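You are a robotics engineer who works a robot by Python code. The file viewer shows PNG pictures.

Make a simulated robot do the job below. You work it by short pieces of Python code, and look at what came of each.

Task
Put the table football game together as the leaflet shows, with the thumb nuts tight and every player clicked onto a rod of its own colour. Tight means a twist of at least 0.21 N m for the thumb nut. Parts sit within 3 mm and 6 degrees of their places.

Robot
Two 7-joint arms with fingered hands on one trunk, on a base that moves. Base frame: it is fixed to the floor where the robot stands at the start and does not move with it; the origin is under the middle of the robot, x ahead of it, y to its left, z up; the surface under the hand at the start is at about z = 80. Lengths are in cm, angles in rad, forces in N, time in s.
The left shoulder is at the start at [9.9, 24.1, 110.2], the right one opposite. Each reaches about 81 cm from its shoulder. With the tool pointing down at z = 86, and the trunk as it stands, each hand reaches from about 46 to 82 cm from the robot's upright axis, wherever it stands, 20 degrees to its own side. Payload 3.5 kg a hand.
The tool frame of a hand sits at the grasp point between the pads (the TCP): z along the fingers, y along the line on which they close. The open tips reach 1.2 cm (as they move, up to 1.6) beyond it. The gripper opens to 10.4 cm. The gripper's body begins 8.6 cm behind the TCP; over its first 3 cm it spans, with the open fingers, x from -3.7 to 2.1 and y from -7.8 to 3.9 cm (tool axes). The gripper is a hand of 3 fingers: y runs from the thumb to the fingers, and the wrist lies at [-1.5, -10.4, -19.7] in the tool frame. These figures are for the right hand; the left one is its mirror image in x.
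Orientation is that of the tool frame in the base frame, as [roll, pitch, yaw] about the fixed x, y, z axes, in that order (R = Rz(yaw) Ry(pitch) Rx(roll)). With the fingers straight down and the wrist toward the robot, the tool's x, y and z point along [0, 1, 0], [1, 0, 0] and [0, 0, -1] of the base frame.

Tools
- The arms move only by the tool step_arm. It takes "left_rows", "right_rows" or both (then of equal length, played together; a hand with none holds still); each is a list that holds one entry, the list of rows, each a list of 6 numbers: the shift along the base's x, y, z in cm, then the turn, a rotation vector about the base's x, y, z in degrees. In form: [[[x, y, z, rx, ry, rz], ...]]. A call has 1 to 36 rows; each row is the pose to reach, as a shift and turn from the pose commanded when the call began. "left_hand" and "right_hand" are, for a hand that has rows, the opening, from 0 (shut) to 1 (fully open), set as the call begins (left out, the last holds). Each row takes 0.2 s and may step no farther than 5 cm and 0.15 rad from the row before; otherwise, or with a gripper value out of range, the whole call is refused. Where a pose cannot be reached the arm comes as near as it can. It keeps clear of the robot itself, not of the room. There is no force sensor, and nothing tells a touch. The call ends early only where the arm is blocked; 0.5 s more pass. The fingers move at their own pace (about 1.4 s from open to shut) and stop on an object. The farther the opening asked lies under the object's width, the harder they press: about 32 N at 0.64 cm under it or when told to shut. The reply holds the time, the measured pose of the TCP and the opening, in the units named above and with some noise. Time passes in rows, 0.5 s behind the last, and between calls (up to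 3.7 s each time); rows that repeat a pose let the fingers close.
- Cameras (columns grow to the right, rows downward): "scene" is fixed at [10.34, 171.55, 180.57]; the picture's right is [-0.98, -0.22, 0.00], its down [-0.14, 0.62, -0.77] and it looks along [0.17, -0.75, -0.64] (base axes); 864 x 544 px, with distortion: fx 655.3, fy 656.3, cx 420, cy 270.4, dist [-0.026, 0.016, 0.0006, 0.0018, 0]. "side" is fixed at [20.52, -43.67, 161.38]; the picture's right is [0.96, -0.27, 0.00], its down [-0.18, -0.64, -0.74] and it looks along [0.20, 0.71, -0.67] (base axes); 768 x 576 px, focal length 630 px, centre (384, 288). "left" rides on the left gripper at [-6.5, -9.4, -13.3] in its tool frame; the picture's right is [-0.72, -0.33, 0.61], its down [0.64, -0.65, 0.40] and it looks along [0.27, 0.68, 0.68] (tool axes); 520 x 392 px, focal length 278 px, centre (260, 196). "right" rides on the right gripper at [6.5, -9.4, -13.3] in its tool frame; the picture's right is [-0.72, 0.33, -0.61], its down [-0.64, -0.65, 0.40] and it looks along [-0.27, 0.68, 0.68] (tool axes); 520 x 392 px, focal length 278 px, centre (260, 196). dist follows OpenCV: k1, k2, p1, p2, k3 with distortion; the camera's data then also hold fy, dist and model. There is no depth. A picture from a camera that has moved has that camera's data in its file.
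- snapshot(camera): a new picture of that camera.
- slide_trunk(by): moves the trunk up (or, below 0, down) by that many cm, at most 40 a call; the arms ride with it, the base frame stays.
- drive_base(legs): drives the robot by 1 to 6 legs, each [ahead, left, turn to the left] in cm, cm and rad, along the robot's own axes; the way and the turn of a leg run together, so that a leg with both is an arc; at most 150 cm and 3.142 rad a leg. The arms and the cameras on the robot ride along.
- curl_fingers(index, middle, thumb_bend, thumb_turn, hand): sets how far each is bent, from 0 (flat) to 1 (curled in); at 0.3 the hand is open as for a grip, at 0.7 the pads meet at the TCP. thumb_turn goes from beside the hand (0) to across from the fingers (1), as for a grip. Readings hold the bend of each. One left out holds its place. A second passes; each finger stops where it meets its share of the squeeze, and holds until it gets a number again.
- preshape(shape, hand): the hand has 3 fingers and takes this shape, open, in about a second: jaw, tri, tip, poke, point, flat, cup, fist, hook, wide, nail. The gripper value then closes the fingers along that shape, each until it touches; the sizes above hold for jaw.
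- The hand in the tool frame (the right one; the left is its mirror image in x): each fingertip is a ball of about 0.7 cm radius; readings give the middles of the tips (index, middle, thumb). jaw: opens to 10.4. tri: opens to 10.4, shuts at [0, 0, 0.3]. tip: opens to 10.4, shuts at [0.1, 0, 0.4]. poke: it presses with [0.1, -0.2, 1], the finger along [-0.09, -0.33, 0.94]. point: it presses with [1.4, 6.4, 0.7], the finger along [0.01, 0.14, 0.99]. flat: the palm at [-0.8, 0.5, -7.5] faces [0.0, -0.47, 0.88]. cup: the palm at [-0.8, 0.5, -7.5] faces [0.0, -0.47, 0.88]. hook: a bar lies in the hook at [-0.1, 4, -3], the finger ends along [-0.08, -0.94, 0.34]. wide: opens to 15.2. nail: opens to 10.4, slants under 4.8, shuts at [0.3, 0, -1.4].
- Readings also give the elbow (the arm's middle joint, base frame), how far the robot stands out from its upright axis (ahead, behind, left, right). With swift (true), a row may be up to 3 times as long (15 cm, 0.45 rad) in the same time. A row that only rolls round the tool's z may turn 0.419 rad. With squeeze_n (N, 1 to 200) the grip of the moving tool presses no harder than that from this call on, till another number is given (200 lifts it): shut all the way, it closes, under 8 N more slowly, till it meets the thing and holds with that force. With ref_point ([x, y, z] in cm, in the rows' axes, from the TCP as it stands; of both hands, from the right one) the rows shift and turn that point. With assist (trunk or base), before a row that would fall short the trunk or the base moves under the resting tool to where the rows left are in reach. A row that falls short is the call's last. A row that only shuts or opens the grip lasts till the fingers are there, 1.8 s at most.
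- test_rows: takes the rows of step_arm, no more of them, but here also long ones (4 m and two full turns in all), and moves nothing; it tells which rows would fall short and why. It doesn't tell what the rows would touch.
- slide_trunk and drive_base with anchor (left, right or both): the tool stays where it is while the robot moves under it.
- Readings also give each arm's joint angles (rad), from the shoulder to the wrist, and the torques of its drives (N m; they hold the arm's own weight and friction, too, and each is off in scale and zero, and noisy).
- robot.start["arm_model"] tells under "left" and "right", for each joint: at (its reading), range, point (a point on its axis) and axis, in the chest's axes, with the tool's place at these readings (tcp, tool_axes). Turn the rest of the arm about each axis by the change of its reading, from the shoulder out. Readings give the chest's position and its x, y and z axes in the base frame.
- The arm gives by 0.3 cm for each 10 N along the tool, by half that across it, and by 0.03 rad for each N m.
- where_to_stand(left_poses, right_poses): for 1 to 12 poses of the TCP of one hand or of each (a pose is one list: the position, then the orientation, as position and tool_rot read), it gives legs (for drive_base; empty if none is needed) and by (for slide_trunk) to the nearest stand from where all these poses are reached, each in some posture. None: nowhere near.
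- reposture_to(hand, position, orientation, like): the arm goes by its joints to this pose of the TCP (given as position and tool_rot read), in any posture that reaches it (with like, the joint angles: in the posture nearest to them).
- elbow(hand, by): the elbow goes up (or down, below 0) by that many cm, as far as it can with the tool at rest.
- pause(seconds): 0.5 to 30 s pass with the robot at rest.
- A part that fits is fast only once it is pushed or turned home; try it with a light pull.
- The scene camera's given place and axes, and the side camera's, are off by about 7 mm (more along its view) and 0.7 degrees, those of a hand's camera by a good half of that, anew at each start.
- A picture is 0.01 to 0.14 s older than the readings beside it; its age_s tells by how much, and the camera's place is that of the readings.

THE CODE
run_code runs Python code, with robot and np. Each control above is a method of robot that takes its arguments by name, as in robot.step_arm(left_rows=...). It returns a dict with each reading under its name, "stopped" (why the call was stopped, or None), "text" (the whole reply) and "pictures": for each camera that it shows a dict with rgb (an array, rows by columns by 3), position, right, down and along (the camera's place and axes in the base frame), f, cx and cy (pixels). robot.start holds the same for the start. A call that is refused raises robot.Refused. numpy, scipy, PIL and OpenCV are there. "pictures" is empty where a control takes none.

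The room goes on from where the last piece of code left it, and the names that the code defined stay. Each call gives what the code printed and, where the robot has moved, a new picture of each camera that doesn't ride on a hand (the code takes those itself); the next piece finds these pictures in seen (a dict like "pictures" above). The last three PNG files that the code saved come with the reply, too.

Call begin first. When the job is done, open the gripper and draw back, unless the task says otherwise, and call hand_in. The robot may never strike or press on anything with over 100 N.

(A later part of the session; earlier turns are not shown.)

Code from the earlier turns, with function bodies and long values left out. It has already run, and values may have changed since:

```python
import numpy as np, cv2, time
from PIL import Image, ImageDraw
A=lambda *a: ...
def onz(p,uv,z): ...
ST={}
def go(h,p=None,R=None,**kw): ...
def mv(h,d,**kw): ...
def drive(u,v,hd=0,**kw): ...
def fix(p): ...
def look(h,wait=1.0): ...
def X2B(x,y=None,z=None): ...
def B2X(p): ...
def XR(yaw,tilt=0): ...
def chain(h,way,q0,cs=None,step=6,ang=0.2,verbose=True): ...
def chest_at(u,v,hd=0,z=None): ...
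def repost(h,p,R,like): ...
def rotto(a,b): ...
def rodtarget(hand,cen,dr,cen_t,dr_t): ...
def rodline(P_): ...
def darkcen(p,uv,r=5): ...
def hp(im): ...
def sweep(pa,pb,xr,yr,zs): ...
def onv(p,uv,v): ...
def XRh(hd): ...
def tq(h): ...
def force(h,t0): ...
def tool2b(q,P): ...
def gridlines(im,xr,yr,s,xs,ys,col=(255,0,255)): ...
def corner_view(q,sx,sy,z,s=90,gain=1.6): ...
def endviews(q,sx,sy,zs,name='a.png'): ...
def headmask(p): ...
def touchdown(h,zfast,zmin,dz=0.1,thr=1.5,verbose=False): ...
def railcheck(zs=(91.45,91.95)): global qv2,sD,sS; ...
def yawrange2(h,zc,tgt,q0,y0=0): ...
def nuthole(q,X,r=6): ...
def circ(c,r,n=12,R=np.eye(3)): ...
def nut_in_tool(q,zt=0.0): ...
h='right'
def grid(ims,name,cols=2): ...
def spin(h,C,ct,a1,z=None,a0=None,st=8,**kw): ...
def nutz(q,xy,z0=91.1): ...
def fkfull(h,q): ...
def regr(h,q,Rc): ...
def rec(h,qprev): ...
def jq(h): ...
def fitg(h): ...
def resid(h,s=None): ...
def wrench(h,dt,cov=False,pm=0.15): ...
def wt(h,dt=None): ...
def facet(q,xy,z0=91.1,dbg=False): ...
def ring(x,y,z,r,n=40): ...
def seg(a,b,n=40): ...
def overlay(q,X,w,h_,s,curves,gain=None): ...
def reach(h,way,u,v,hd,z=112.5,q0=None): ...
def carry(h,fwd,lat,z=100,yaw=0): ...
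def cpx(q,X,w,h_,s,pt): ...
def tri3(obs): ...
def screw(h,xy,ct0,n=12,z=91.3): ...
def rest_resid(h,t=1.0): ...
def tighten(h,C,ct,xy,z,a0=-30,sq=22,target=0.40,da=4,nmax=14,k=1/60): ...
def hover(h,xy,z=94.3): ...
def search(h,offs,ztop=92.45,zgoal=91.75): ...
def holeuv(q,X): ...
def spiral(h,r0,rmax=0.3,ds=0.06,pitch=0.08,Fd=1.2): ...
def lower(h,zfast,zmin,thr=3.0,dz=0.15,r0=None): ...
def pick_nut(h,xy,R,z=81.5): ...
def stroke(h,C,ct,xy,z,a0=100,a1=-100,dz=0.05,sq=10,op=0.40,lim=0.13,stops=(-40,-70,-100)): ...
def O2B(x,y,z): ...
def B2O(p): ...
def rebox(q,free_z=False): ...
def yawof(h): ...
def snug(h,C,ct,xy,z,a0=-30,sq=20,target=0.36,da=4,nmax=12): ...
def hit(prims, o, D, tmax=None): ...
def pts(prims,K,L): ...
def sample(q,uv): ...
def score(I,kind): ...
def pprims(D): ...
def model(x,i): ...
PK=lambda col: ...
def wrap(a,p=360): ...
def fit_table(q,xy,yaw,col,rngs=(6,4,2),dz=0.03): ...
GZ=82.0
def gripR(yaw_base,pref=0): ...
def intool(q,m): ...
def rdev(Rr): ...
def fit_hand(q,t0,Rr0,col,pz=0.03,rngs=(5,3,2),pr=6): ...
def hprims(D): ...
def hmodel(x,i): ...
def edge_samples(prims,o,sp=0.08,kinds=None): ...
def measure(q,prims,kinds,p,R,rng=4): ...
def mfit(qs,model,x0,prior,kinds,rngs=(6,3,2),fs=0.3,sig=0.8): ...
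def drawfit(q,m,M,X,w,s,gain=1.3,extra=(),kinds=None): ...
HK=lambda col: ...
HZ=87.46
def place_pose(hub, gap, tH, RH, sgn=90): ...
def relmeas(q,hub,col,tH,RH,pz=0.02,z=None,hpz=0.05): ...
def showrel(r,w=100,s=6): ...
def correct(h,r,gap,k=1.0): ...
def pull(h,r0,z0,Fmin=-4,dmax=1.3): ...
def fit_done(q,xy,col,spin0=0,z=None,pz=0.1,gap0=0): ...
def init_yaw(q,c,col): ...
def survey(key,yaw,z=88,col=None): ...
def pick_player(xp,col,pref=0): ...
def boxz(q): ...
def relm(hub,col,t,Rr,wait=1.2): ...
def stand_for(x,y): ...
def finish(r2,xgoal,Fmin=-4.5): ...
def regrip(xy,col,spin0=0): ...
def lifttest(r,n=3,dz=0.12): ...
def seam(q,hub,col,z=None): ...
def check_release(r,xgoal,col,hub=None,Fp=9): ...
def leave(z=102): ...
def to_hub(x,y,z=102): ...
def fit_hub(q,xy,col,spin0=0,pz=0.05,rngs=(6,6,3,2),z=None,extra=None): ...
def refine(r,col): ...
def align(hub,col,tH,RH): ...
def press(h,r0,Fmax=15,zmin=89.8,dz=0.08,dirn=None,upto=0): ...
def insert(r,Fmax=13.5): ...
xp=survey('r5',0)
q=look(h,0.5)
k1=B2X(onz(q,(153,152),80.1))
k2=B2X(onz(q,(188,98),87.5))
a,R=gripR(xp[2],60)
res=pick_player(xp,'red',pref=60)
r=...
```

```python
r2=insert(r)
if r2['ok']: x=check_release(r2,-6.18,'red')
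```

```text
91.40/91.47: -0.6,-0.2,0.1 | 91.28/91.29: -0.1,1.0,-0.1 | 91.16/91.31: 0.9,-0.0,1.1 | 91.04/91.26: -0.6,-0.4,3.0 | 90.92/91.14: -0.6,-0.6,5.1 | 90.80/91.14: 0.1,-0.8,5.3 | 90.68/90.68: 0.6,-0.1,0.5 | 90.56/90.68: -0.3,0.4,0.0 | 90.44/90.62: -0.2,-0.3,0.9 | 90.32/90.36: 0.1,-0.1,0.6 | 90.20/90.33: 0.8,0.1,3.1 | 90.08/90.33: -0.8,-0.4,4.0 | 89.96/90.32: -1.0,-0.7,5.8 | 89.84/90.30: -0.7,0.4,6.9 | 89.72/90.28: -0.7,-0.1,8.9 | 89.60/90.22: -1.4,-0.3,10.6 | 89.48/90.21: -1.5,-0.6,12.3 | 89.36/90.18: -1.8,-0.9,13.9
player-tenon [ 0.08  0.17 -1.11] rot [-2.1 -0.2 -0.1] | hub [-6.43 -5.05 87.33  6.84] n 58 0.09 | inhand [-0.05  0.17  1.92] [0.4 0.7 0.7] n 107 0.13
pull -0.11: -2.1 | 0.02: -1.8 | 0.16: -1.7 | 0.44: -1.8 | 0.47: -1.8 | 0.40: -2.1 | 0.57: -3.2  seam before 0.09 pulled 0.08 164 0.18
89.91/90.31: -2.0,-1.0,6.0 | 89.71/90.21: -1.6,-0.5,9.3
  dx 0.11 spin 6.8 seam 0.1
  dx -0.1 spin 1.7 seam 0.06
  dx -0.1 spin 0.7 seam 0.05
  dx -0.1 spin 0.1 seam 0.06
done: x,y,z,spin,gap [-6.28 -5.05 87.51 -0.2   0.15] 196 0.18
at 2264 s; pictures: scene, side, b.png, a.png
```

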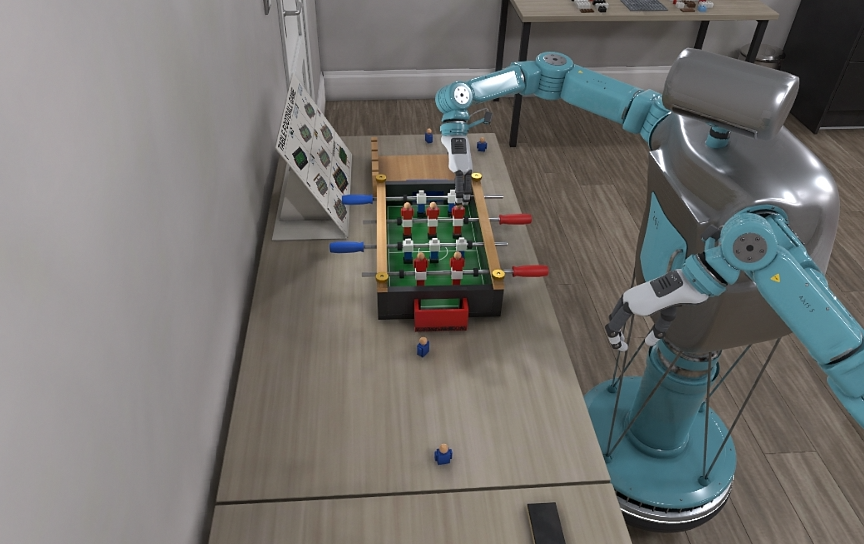

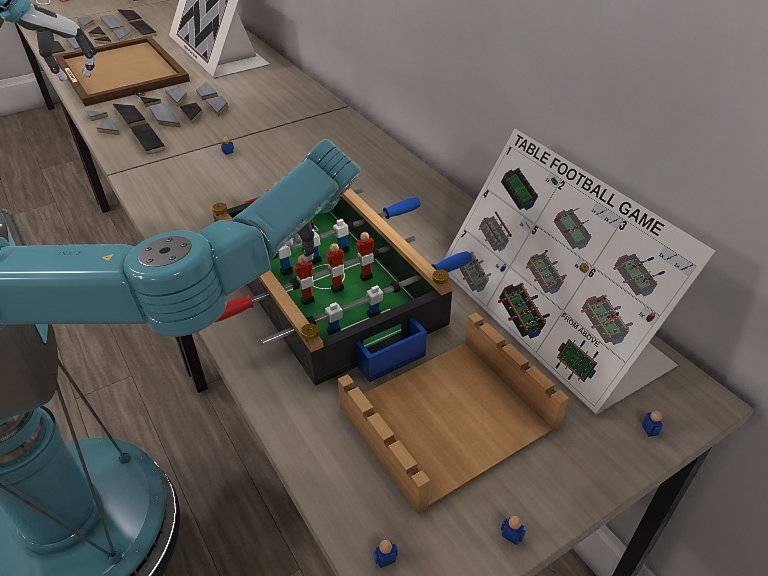

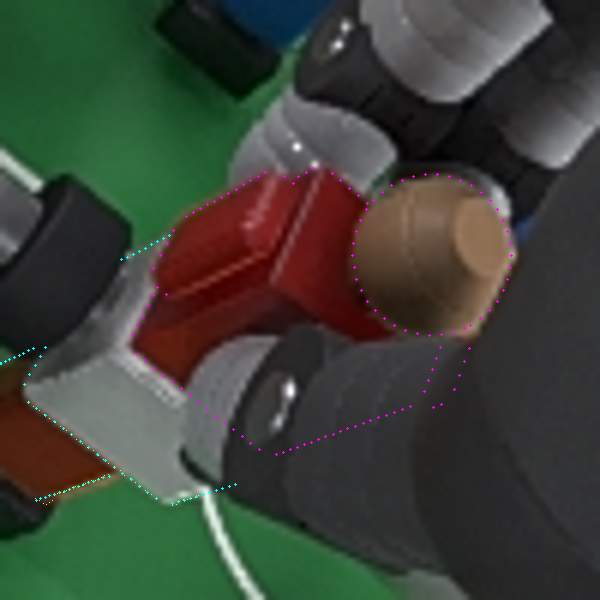

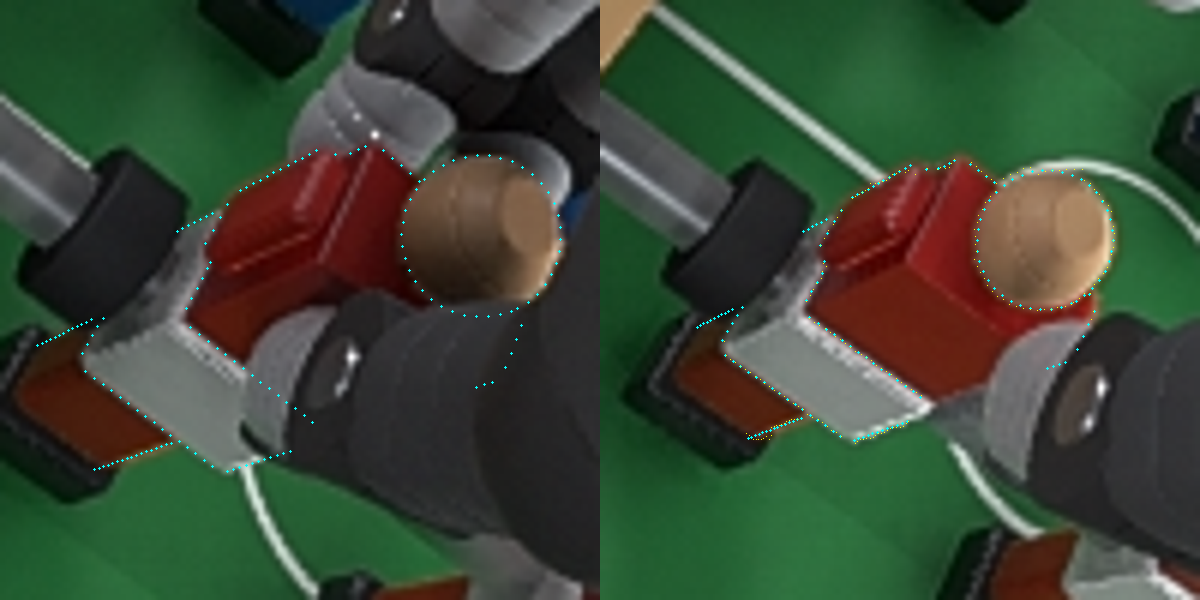

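```python
mv(h,(0,0,4),quiet=True)
go(h,X2B(2,2,99),XR(80),quiet=True)
q=look(h,1.2);dd=boxz(q);print(dd)
def find_hub(q,x0,y,col,dd):
    best=None
    for dx in(-0.8,-0.4,0,0.4,0.8):
        x,inf,m=fit_hub(q,(x0+dx,y),col,z=HZ+dd[2],rngs=(6,3,2))
        if best is None or inf['n']>best[1]['n']: best=(x,inf,m)
    return best
ims=[]
for x0 in(-6.2,0):
    x,inf,m=find_hub(q,x0,5,'blue',dd);print(x-np.r_[dd,0],inf['n'],inf['res']);ims.append(drawfit(q,m,inf['Ms'][0],m[1],70,6,1,kinds=HK('blue')))
grid(ims,'b.png')
leave()
drive(-6,89,0)
xp=survey('b1',0)
```

```text
[-0.2  -0.04 -0.07]
[-6.04  4.94 87.48 -9.74] 140 0.778166259991292
[ 0.14  4.91 87.47 -6.87] 125 0.18065648873716905
base (array([-5.99, 88.98]), np.float64(0.15955073587236512)) None
b1 iou 0.86 [ 4.17 31.87] normal yaw (box) -40.0 0.0003968821332373736 173 0.13
at 2279 s; pictures: scene, side, b.png, a.png
```

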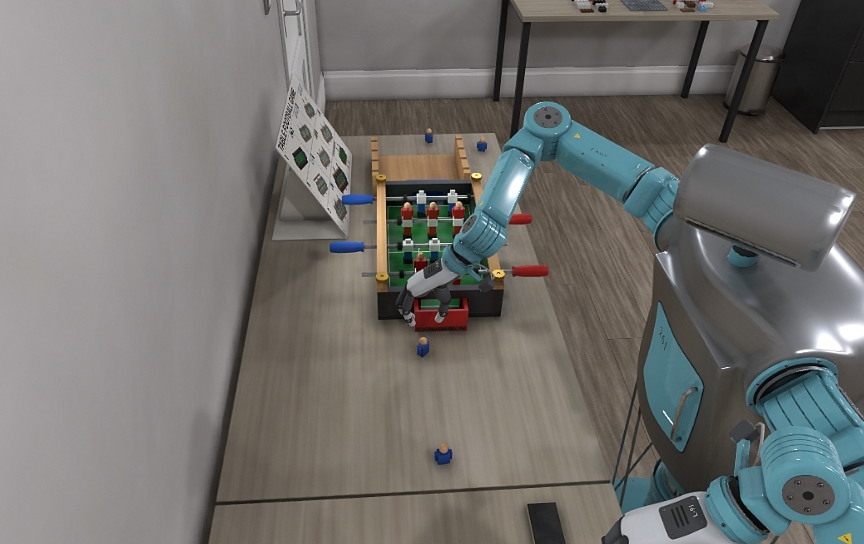

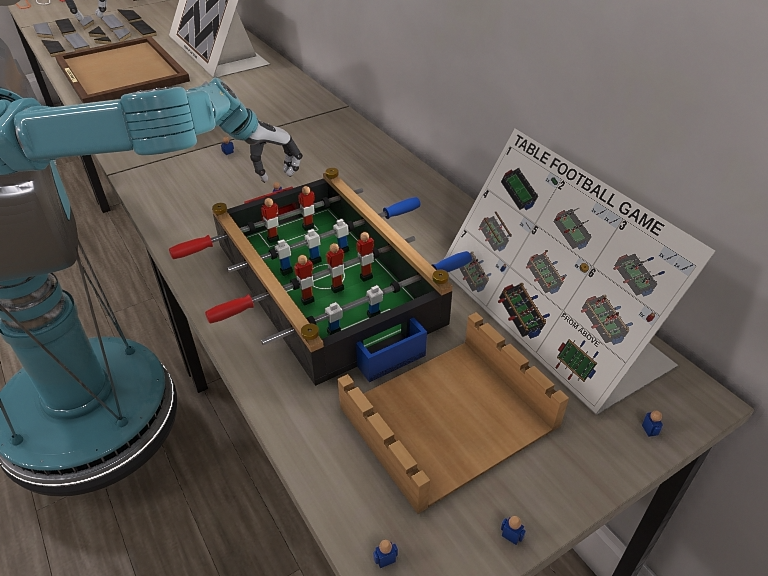

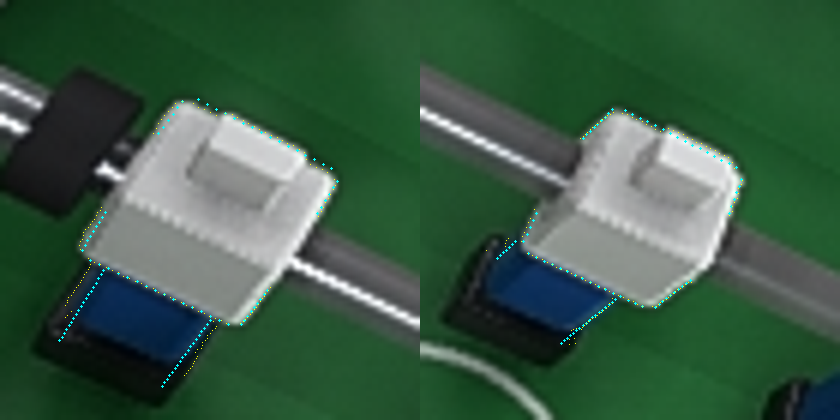

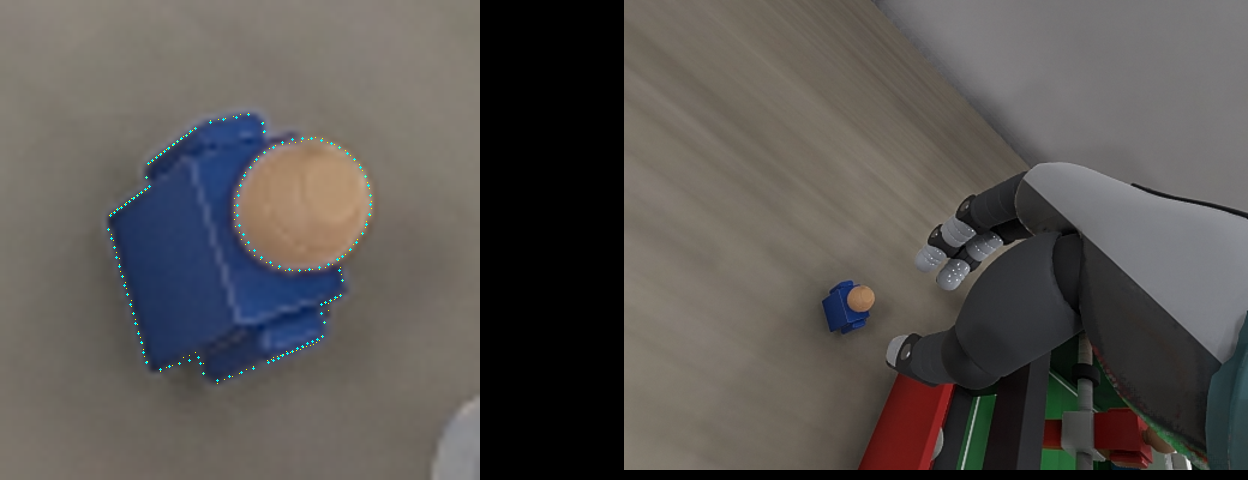

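```python
res=pick_player(xp,'blue',pref=-20)
if res:
    tH,RH=res
    im0=Image.open('a.png').copy();im0.save('c.png')
    to_hub(6.2,5)
    r=align((6.2,4.9,HZ,-6),'blue',tH,RH)
```

```text
yaw -40.1 open [ 0.02 -0.11  1.81] [0.  0.1 1.5] dz -0.02 137 0.29
shut [-0.16 -0.03  1.81] [-0.2 -2.6 -0.9] 99 0.15 [ 0.89  1.08  0.37 -0.87  1.19  0.3   0.03 -1.44  0.33] 1.14 z 1.89
lift [-0.18 -0.03  1.8 ] [ 0.1 -2.4 -1.9] 106 0.2 1.09
base (array([-3.63, 62.62]), np.float64(0.2741422948985317)) None
player-tenon [-0.04 -0.01  1.47] rot [-1.4  1.2  0.4] | hub [ 6.11  4.83 87.49 -5.12] n 101 0.14 | inhand [-0.12 -0.03  1.81] [ 0.8 -1.2 -2.3] n 103 0.16
player-tenon [-0.07  0.02  0.35] rot [ 1.3 -0.6 -0.1] | hub [ 6.16  4.87 87.55 -5.46] n 103 0.14 | inhand [-0.1  -0.02  1.81] [-0.4 -1.7 -2.5] n 107 0.19
player-tenon [-0.05 -0.01  0.45] rot [-0.4  0.5  0.3] | hub [ 6.16  4.87 87.49 -5.37] n 101 0.11 | inhand [-0.07 -0.02  1.81] [-0.1 -1.4 -2.7] n 104 0.18
at 2307 s; pictures: scene, side, c.png, a.png
```

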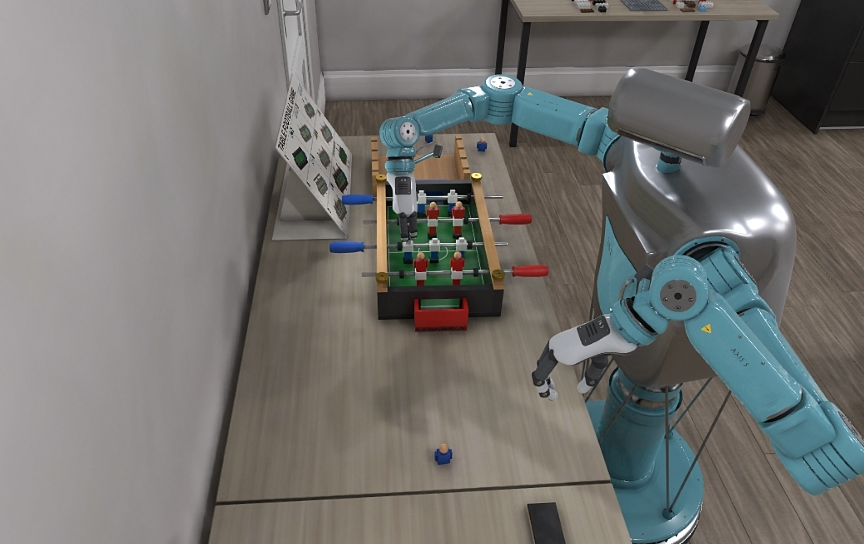

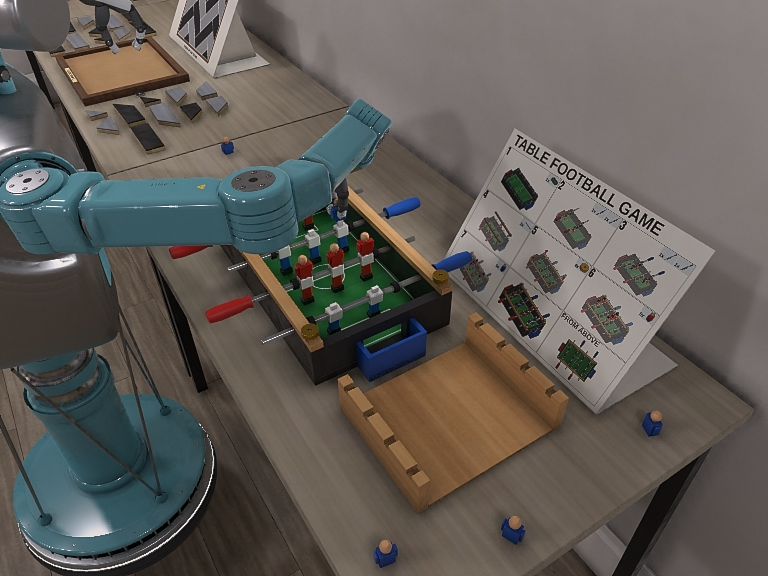

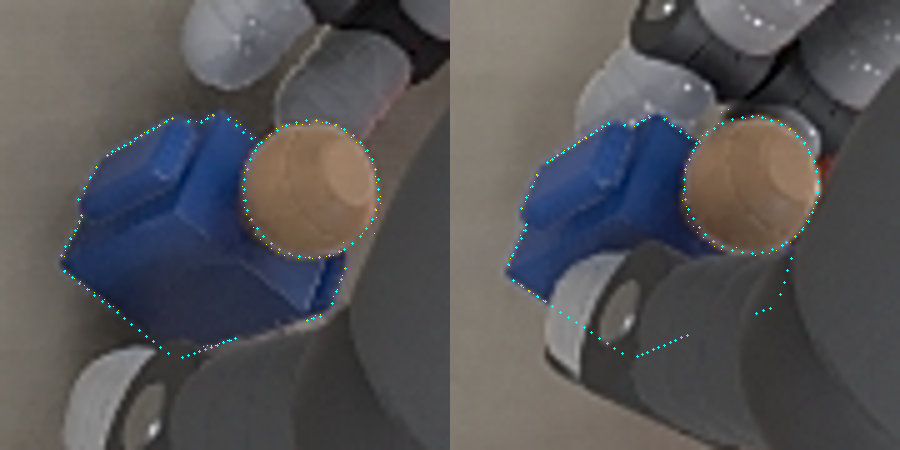

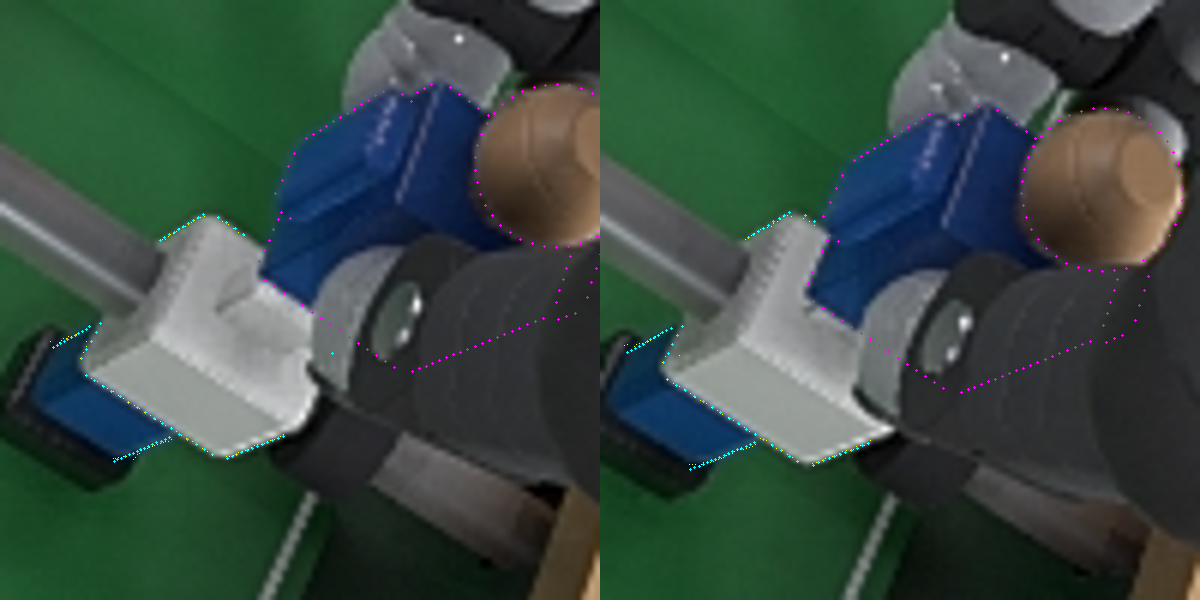

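```python
r2=insert(r)
if r2['ok']: x=check_release(r2,6.18,'blue')
```

```text
91.25/91.40: -0.1,-0.2,0.5 | 91.14/91.26: -0.6,-0.0,0.2 | 91.02/91.19: -0.5,0.0,0.2 | 90.90/90.97: -0.4,-0.2,0.4 | 90.78/90.86: -0.1,-0.2,0.5 | 90.66/90.79: -0.3,0.2,0.2 | 90.54/90.66: -0.3,-0.1,0.4 | 90.42/90.52: 0.6,0.4,0.2 | 90.30/90.34: 0.2,-0.0,0.3 | 90.18/90.23: -1.4,0.4,1.0 | 90.06/90.22: -0.6,0.1,2.2 | 89.94/90.19: -0.6,-0.1,3.6 | 89.82/90.25: -0.9,-0.7,7.2 | 89.70/90.25: -0.7,-0.5,6.9 | 89.58/90.21: -1.2,0.2,8.7 | 89.46/90.16: -1.2,-0.3,10.2 | 89.34/90.12: -1.3,-0.3,11.8 | 89.22/90.11: -1.7,-0.8,13.5
player-tenon [ 0.1   0.23 -1.22] rot [1.  0.1 0.6] | hub [ 6.15  4.94 87.51 -8.54] n 86 0.11 | inhand [-0.14  0.03  1.8 ] [ 1.9 -1.5 -3.1] n 111 0.22
pull 0.16: -1.8 | 0.22: -1.9 | 0.42: -2.1 | 0.42: -1.9 | 0.51: -2.5  seam before -0.0 pulled -0.01 194 0.18
89.85/90.20: -1.0,0.8,5.0 | 89.65/90.12: -0.8,1.1,7.3 | 89.45/90.08: -1.4,0.3,11.1
  dx -0.25 spin -6.4 seam -0.0
  dx -0.05 spin -1.1 seam -0.0
done: x,y,z,spin,gap [ 6.15  4.93 87.47  0.63  0.09] 220 0.14
at 2336 s; pictures: scene, side, b.png, a.png
```

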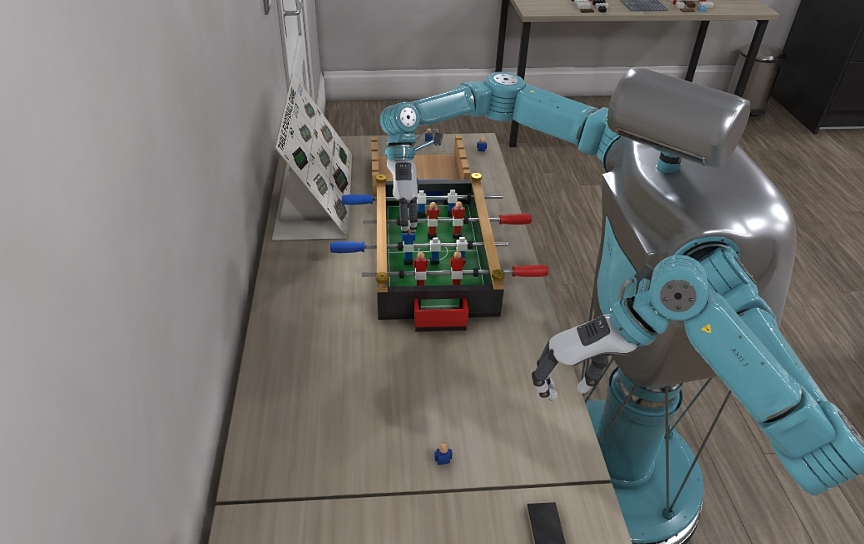

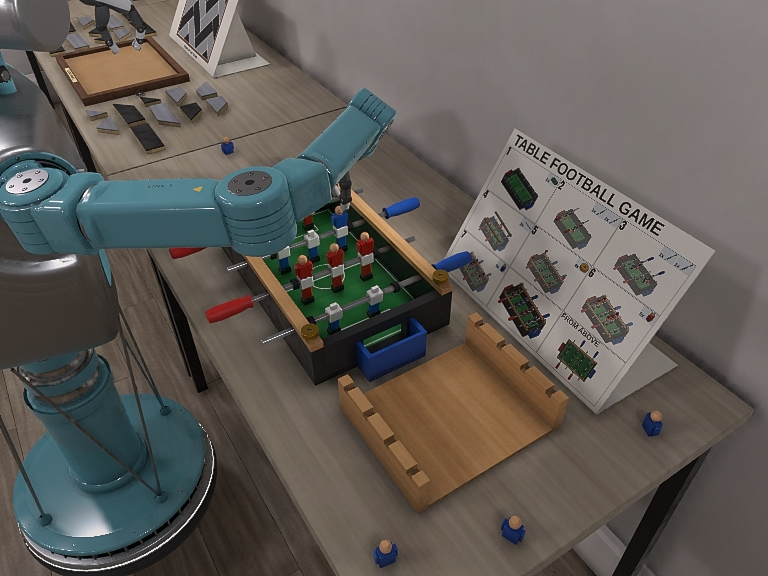

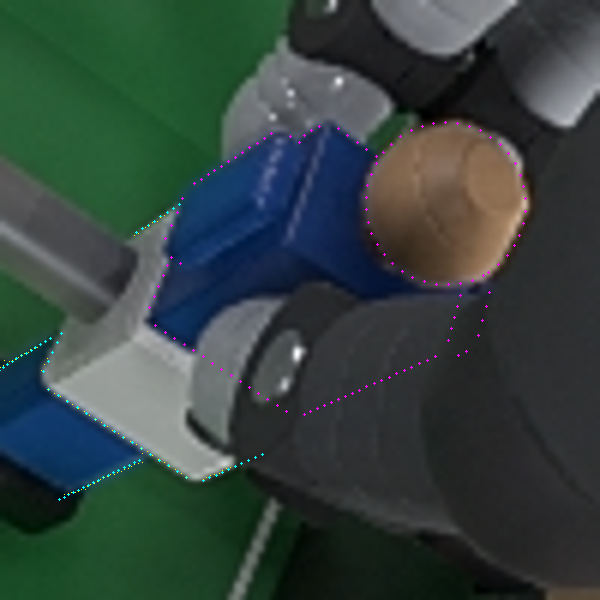

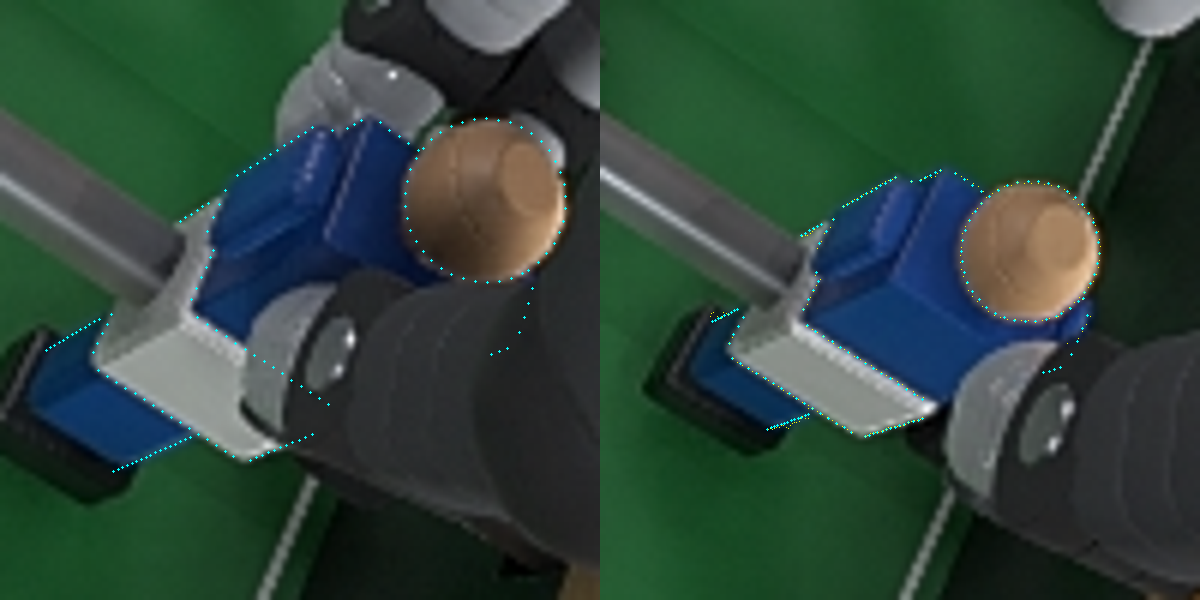

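```python
leave()
drive(-8,88,30)
xp=survey('b2',30)
```

```text
base (array([-8.64, 88.07]), np.float64(31.156567452449902)) None
b2 iou 0.9 [ 2.01 57.95] normal yaw (box) -82.9 -0.006800806032922011 155 0.15
at 2347 s; pictures: scene, side, a.png
```

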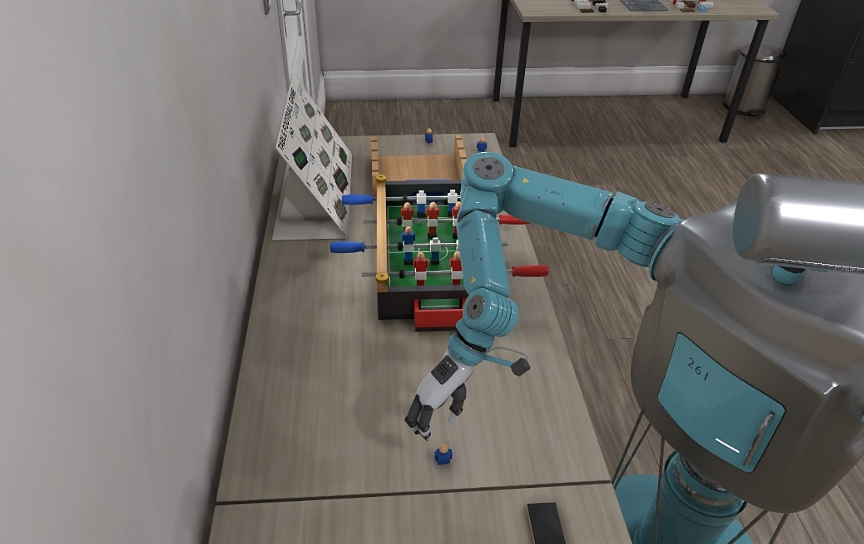

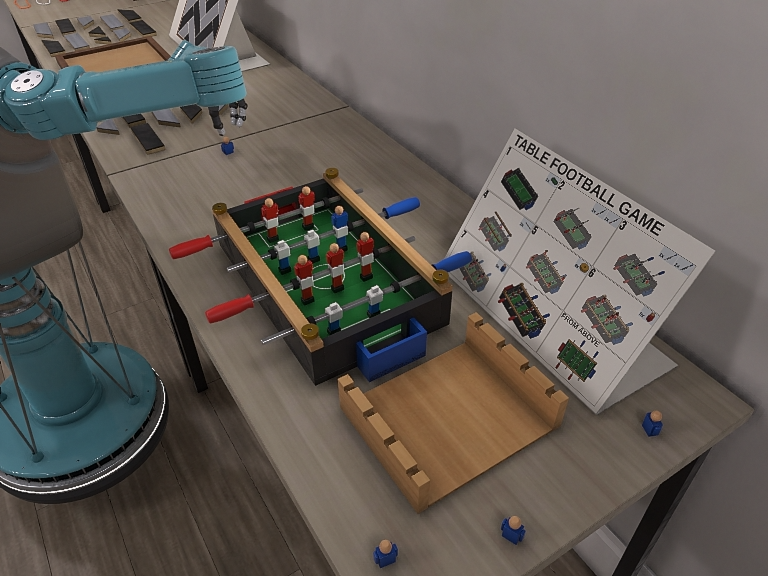

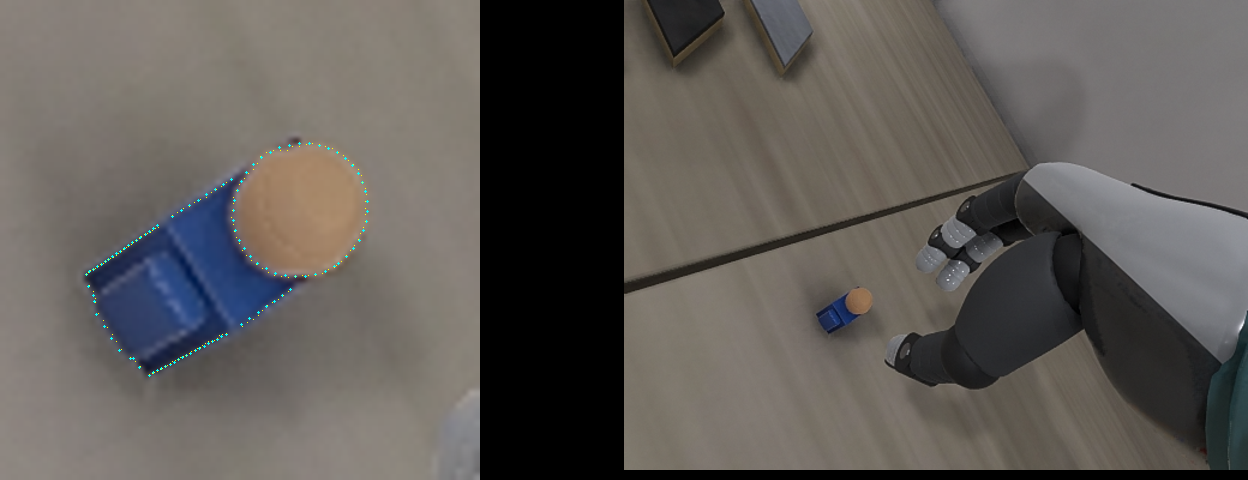

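```python
print('elbow',B2X(A(ST['right_elbow'])))
res=pick_player(xp,'blue',pref=90)
print('elbow',B2X(A(ST['right_elbow'])))
if res:
    tH,RH=res
    im0=Image.open('a.png').copy();im0.save('c.png')
    to_hub(0,5)
    r=align((-0.1,4.9,HZ,0),'blue',tH,RH)
```

```text
elbow [ -7.66  22.32 115.11]
yaw 97.2 open [0.04 0.09 1.85] [ 0.1 -0.1 -0.1] dz -0.03 155 0.25
shut [-0.16 -0.09  1.84] [ 0.8 -2.8 -7. ] 97 0.15 [ 1.05  0.95  0.47 -0.99  1.29  0.32 -0.17 -1.51  0.35] 0.82 z 1.84
lift [-0.08 -0.08  1.84] [ 0.4 -3.4 -5.3] 111 0.2 0.82
elbow [ -7.11  23.63 112.61]
base (array([-9.98, 62.4 ]), np.float64(0.6179169719770243)) None
player-tenon [ 0.07 -0.05  1.46] rot [-1.9  1.3  0.6] | hub [-0.15  4.83 87.44  0.4 ] n 101 0.15 | inhand [-0.1  -0.13  1.84] [ 1.8 -2.2 -5.7] n 104 0.16
player-tenon [-0.07 -0.01  0.47] rot [ 0.1 -0.2 -0. ] | hub [-0.06  4.93 87.49  0.31] n 104 0.14 | inhand [-0.09 -0.13  1.84] [ 1.8 -2.2 -5.7] n 105 0.13
player-tenon [ 0.02 -0.02  0.36] rot [ 0.2 -0.2  0.2] | hub [-0.14  4.87 87.44  0.18] n 102 0.16 | inhand [-0.09 -0.13  1.84] [ 1.9 -2.1 -5.9] n 106 0.15
at 2378 s; pictures: scene, side, c.png, a.png
```

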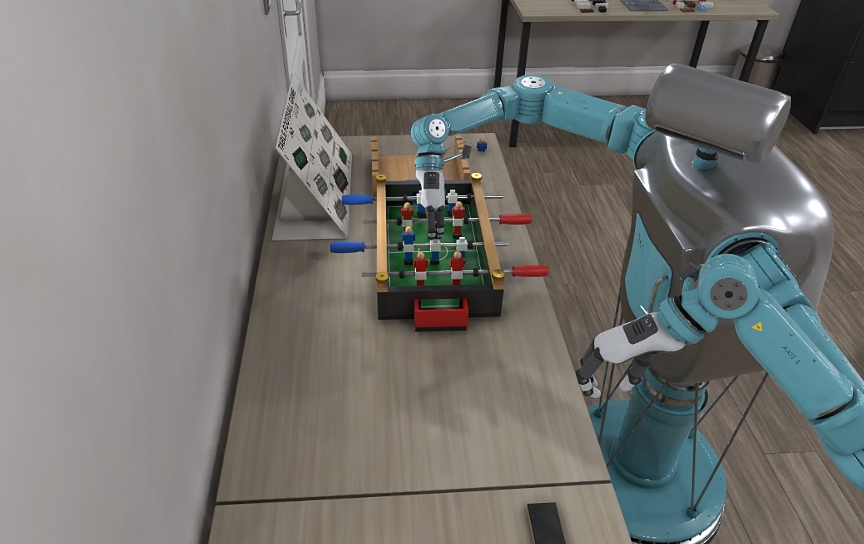

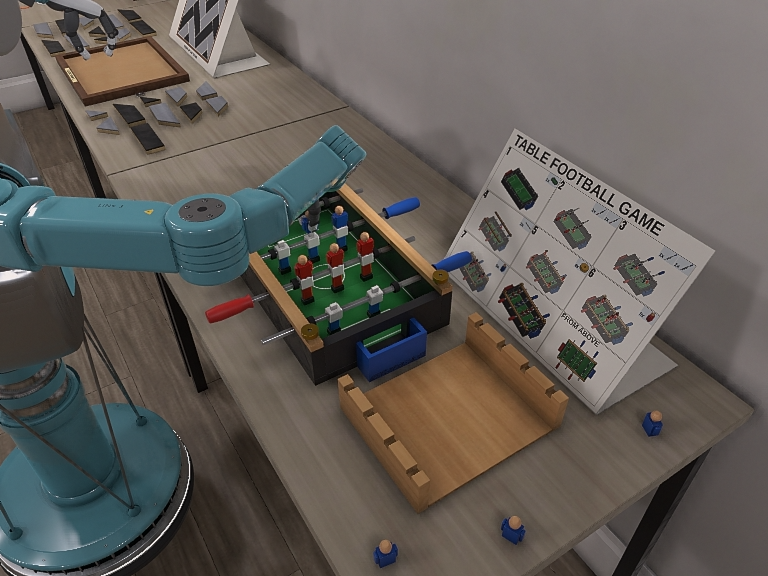

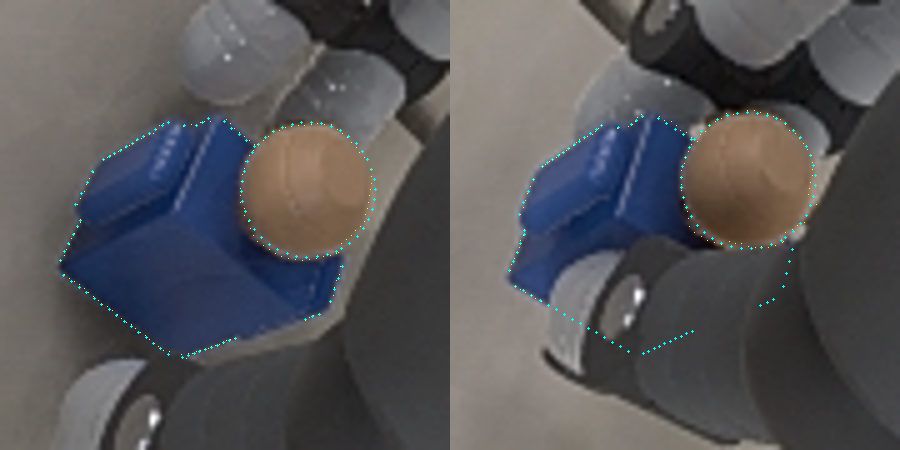

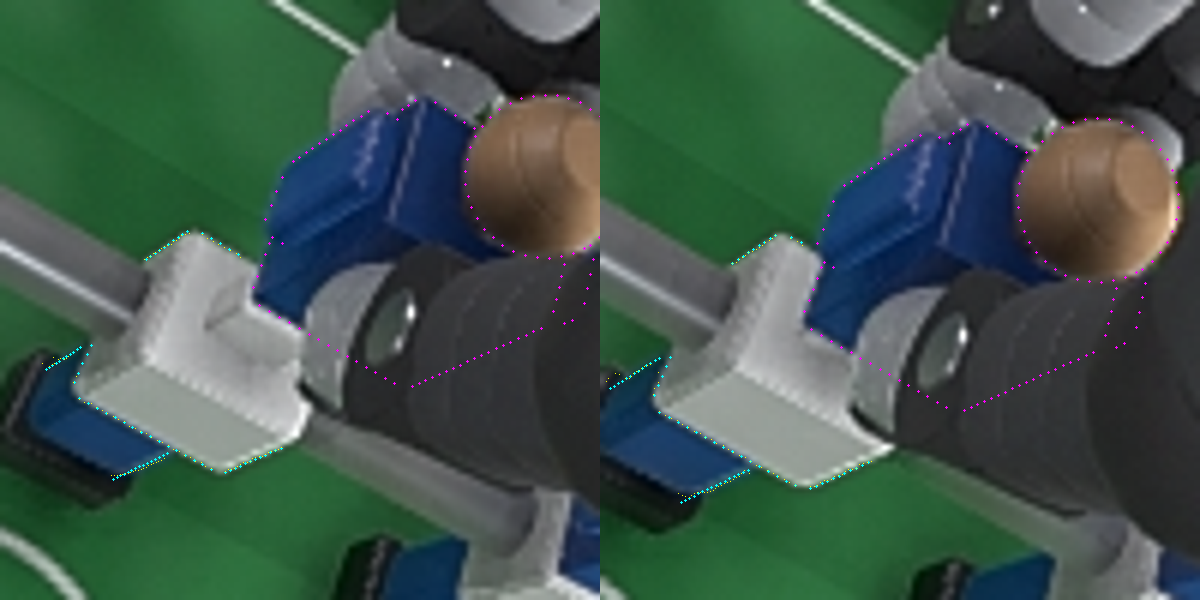

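```python
r2=insert(r)
if r2['ok']: x=check_release(r2,0.0,'blue')
```

```text
91.30/91.27: -0.8,-0.4,0.4 | 91.18/91.17: -0.1,-0.5,0.4 | 91.06/91.10: -0.4,-0.1,0.2 | 90.94/90.91: 0.3,-0.1,0.4 | 90.82/90.78: -0.5,0.0,0.2 | 90.70/90.62: -0.7,0.1,-0.0 | 90.58/90.67: -0.7,-0.1,0.5 | 90.46/90.47: 1.0,-0.2,0.8 | 90.34/90.32: 0.0,-0.1,0.9 | 90.22/90.31: -0.5,-0.3,2.0 | 90.10/90.32: -1.3,-0.3,4.5 | 89.98/90.38: -0.2,-0.2,5.6 | 89.86/90.36: -0.6,-1.5,8.2 | 89.74/90.17: -0.8,-1.7,9.3 | 89.62/90.15: -1.3,-1.0,10.7 | 89.50/90.13: -1.8,-1.4,12.4 | 89.38/90.12: -2.3,-1.6,14.2
player-tenon [ 0.08  0.1  -1.12] rot [-0.1 -0.3 -0.3] | hub [-0.07  5.   87.44 -0.1 ] n 82 0.14 | inhand [-0.16 -0.07  1.83] [ 2.7 -2.4 -5.4] n 104 0.17
pull 0.16: -1.2 | 0.17: -0.8 | 0.40: -2.6  seam before 0.01 pulled 0.11 187 0.15
89.97/90.30: -1.5,-0.3,5.0 | 89.77/90.34: -2.0,-1.0,8.4 | 89.57/90.31: -2.3,-0.5,11.6
  dx 0.01 spin 0.1 seam 0.01
done: x,y,z,spin,gap [-0.03  4.92 87.45  1.02  0.05] 209 0.14
at 2402 s; pictures: scene, side, b.png, a.png
```

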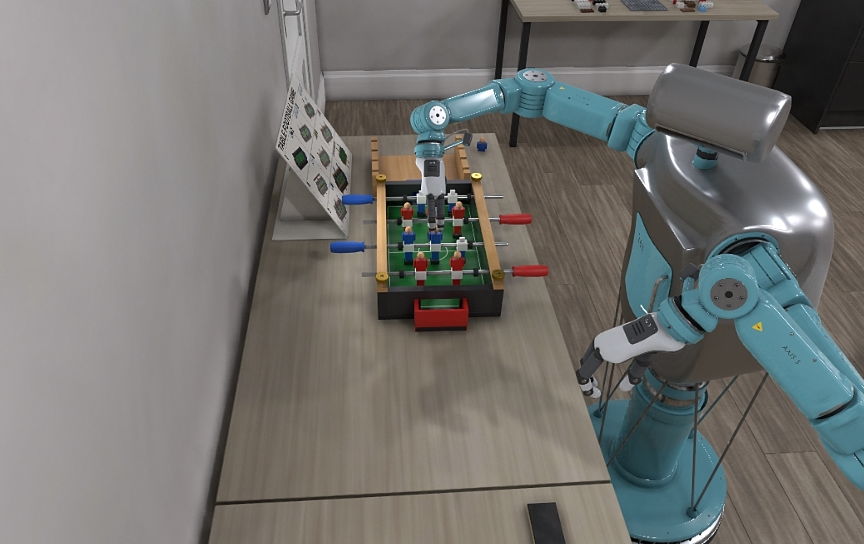

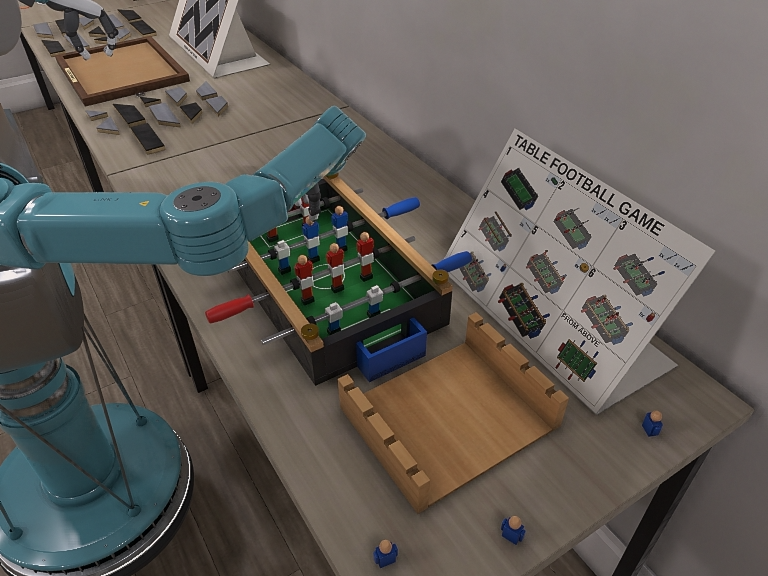

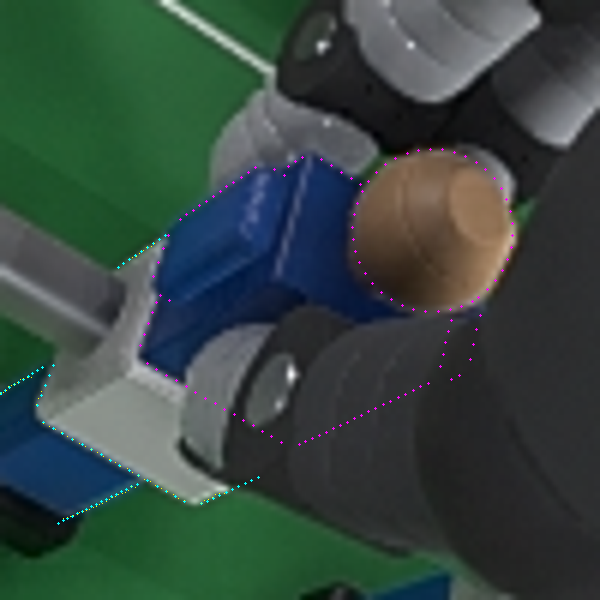

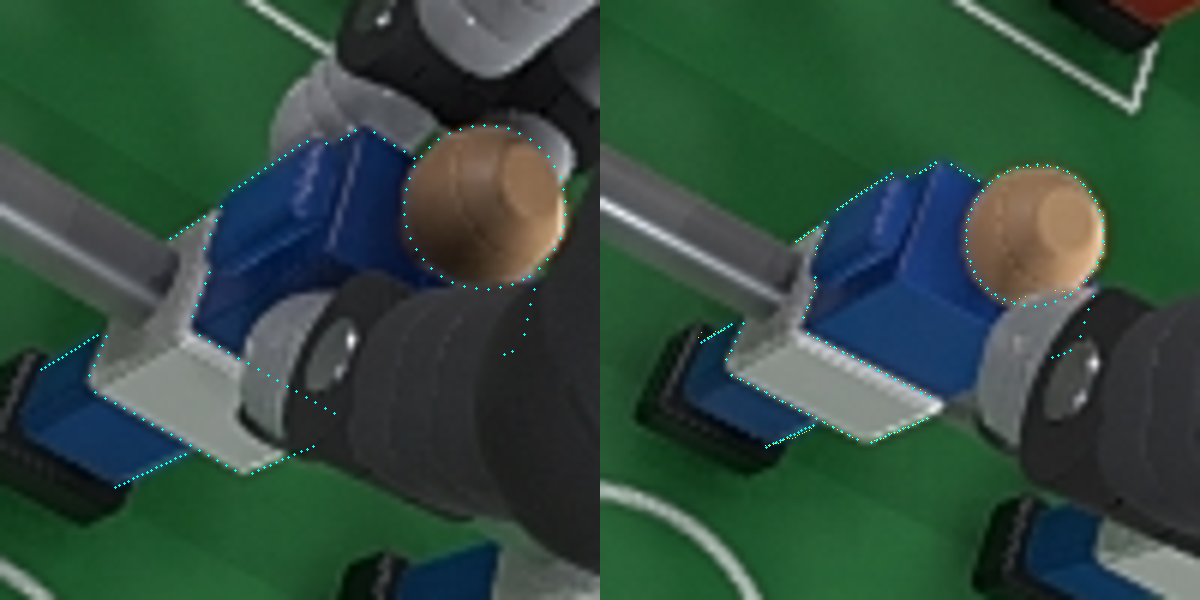

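```python
leave()
drive(-13,0,0)
xp=survey('b4',0)
```

```text
base (array([-13.38,   0.92]), np.float64(0.9043958695424372)) None
b4 iou 0.82 [ -2.55 -58.54] normal yaw (box) 22.4 -0.003709101149494822 172 0.12
at 2414 s; pictures: scene, side, a.png
```

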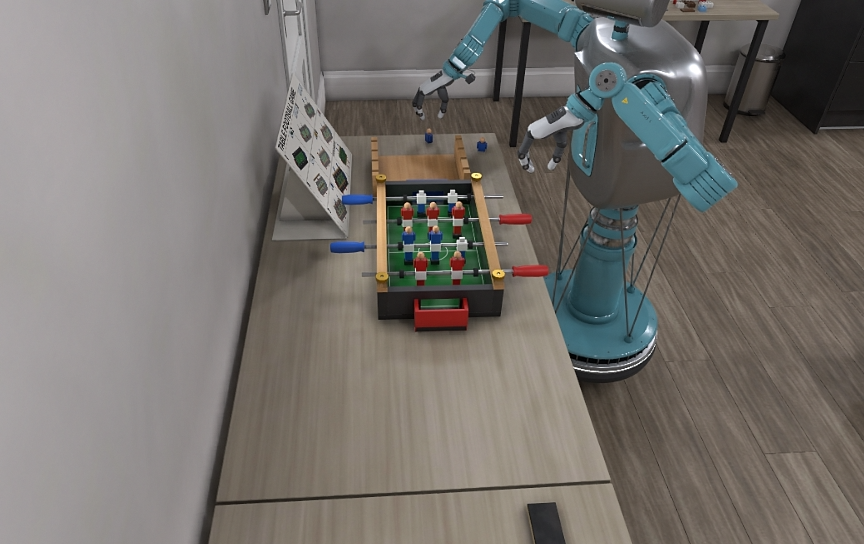

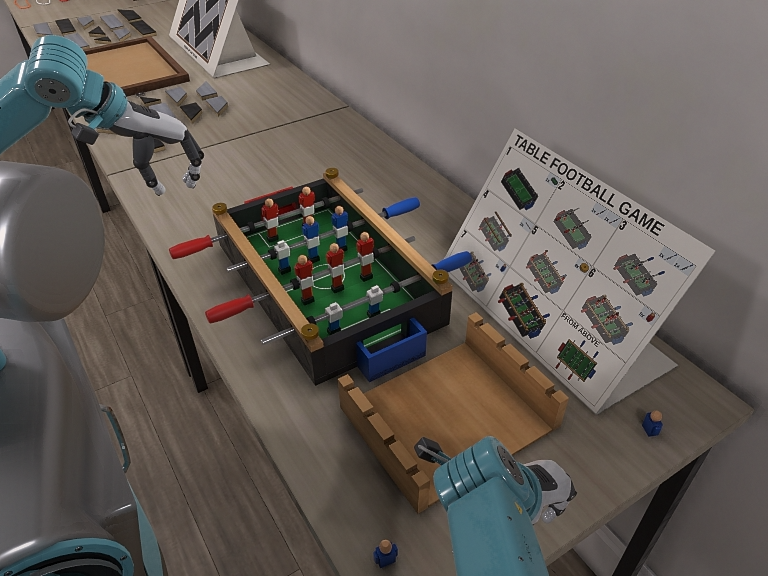

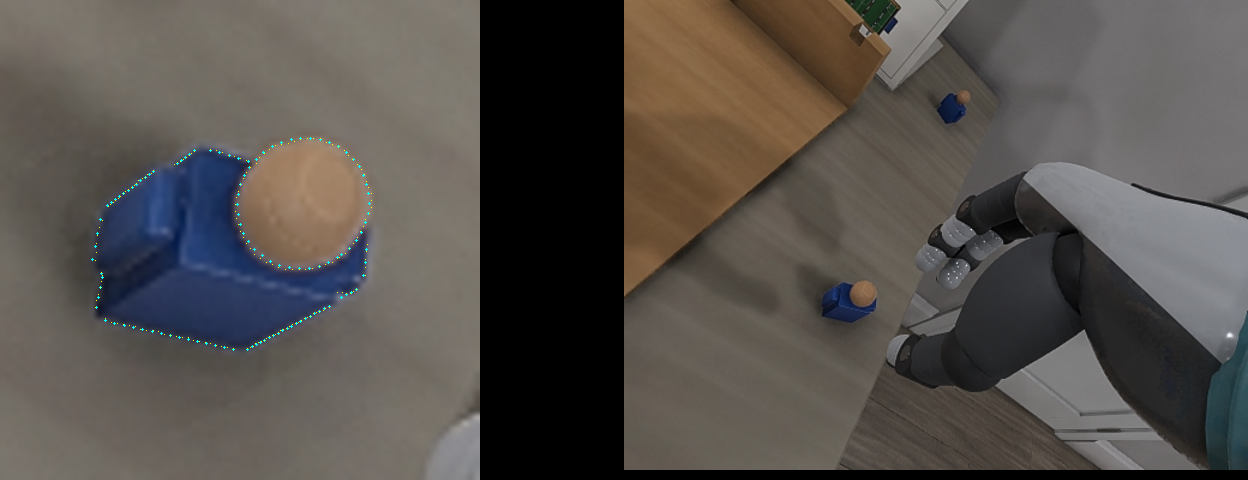

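```python
res=pick_player(xp,'blue',pref=0)
if res:
    tH,RH=res
    im0=Image.open('a.png').copy();im0.save('c.png')
    to_hub(-6.2,5)
    r=align((-6.3,4.9,HZ,1),'blue',tH,RH)
```

```text
yaw 22.2 open [-0.    0.01  1.81] [-0.1  0.   0.4] dz -0.02 152 0.22
shut [-0.1  -0.16  1.8 ] [-0.  -1.6 -4.9] 106 0.19 [ 0.91  0.94  0.4  -0.87  1.17  0.29  0.08 -1.55  0.32] 1.09 z 1.82
lift [-0.07 -0.19  1.8 ] [ 0.3 -1.2 -5.6] 111 0.14 1.08
base (array([-15.88,  63.01]), np.float64(-0.7571817363369497)) None
player-tenon [-0.14  0.05  1.56] rot [-0.6  0.2 -0.8] | hub [-6.39  4.98 87.37  1.54] n 79 0.12 | inhand [-0.09 -0.2   1.8 ] [ 0.2 -1.2 -4.4] n 107 0.12
player-tenon [ 0.05 -0.11  0.54] rot [-0.6 -0.3 -0.1] | hub [-6.26  5.04 87.35  1.66] n 85 0.16 | inhand [-0.11 -0.2   1.8 ] [ 0.5 -1.2 -4.6] n 110 0.15
player-tenon [0.01 0.02 0.41] rot [-0.2  0.2 -0.1] | hub [-6.32  4.99 87.28  1.83] n 76 0.14 | inhand [-0.11 -0.2   1.8 ] [ 0.5 -1.1 -4.6] n 106 0.15
at 2442 s; pictures: scene, side, c.png, a.png
```

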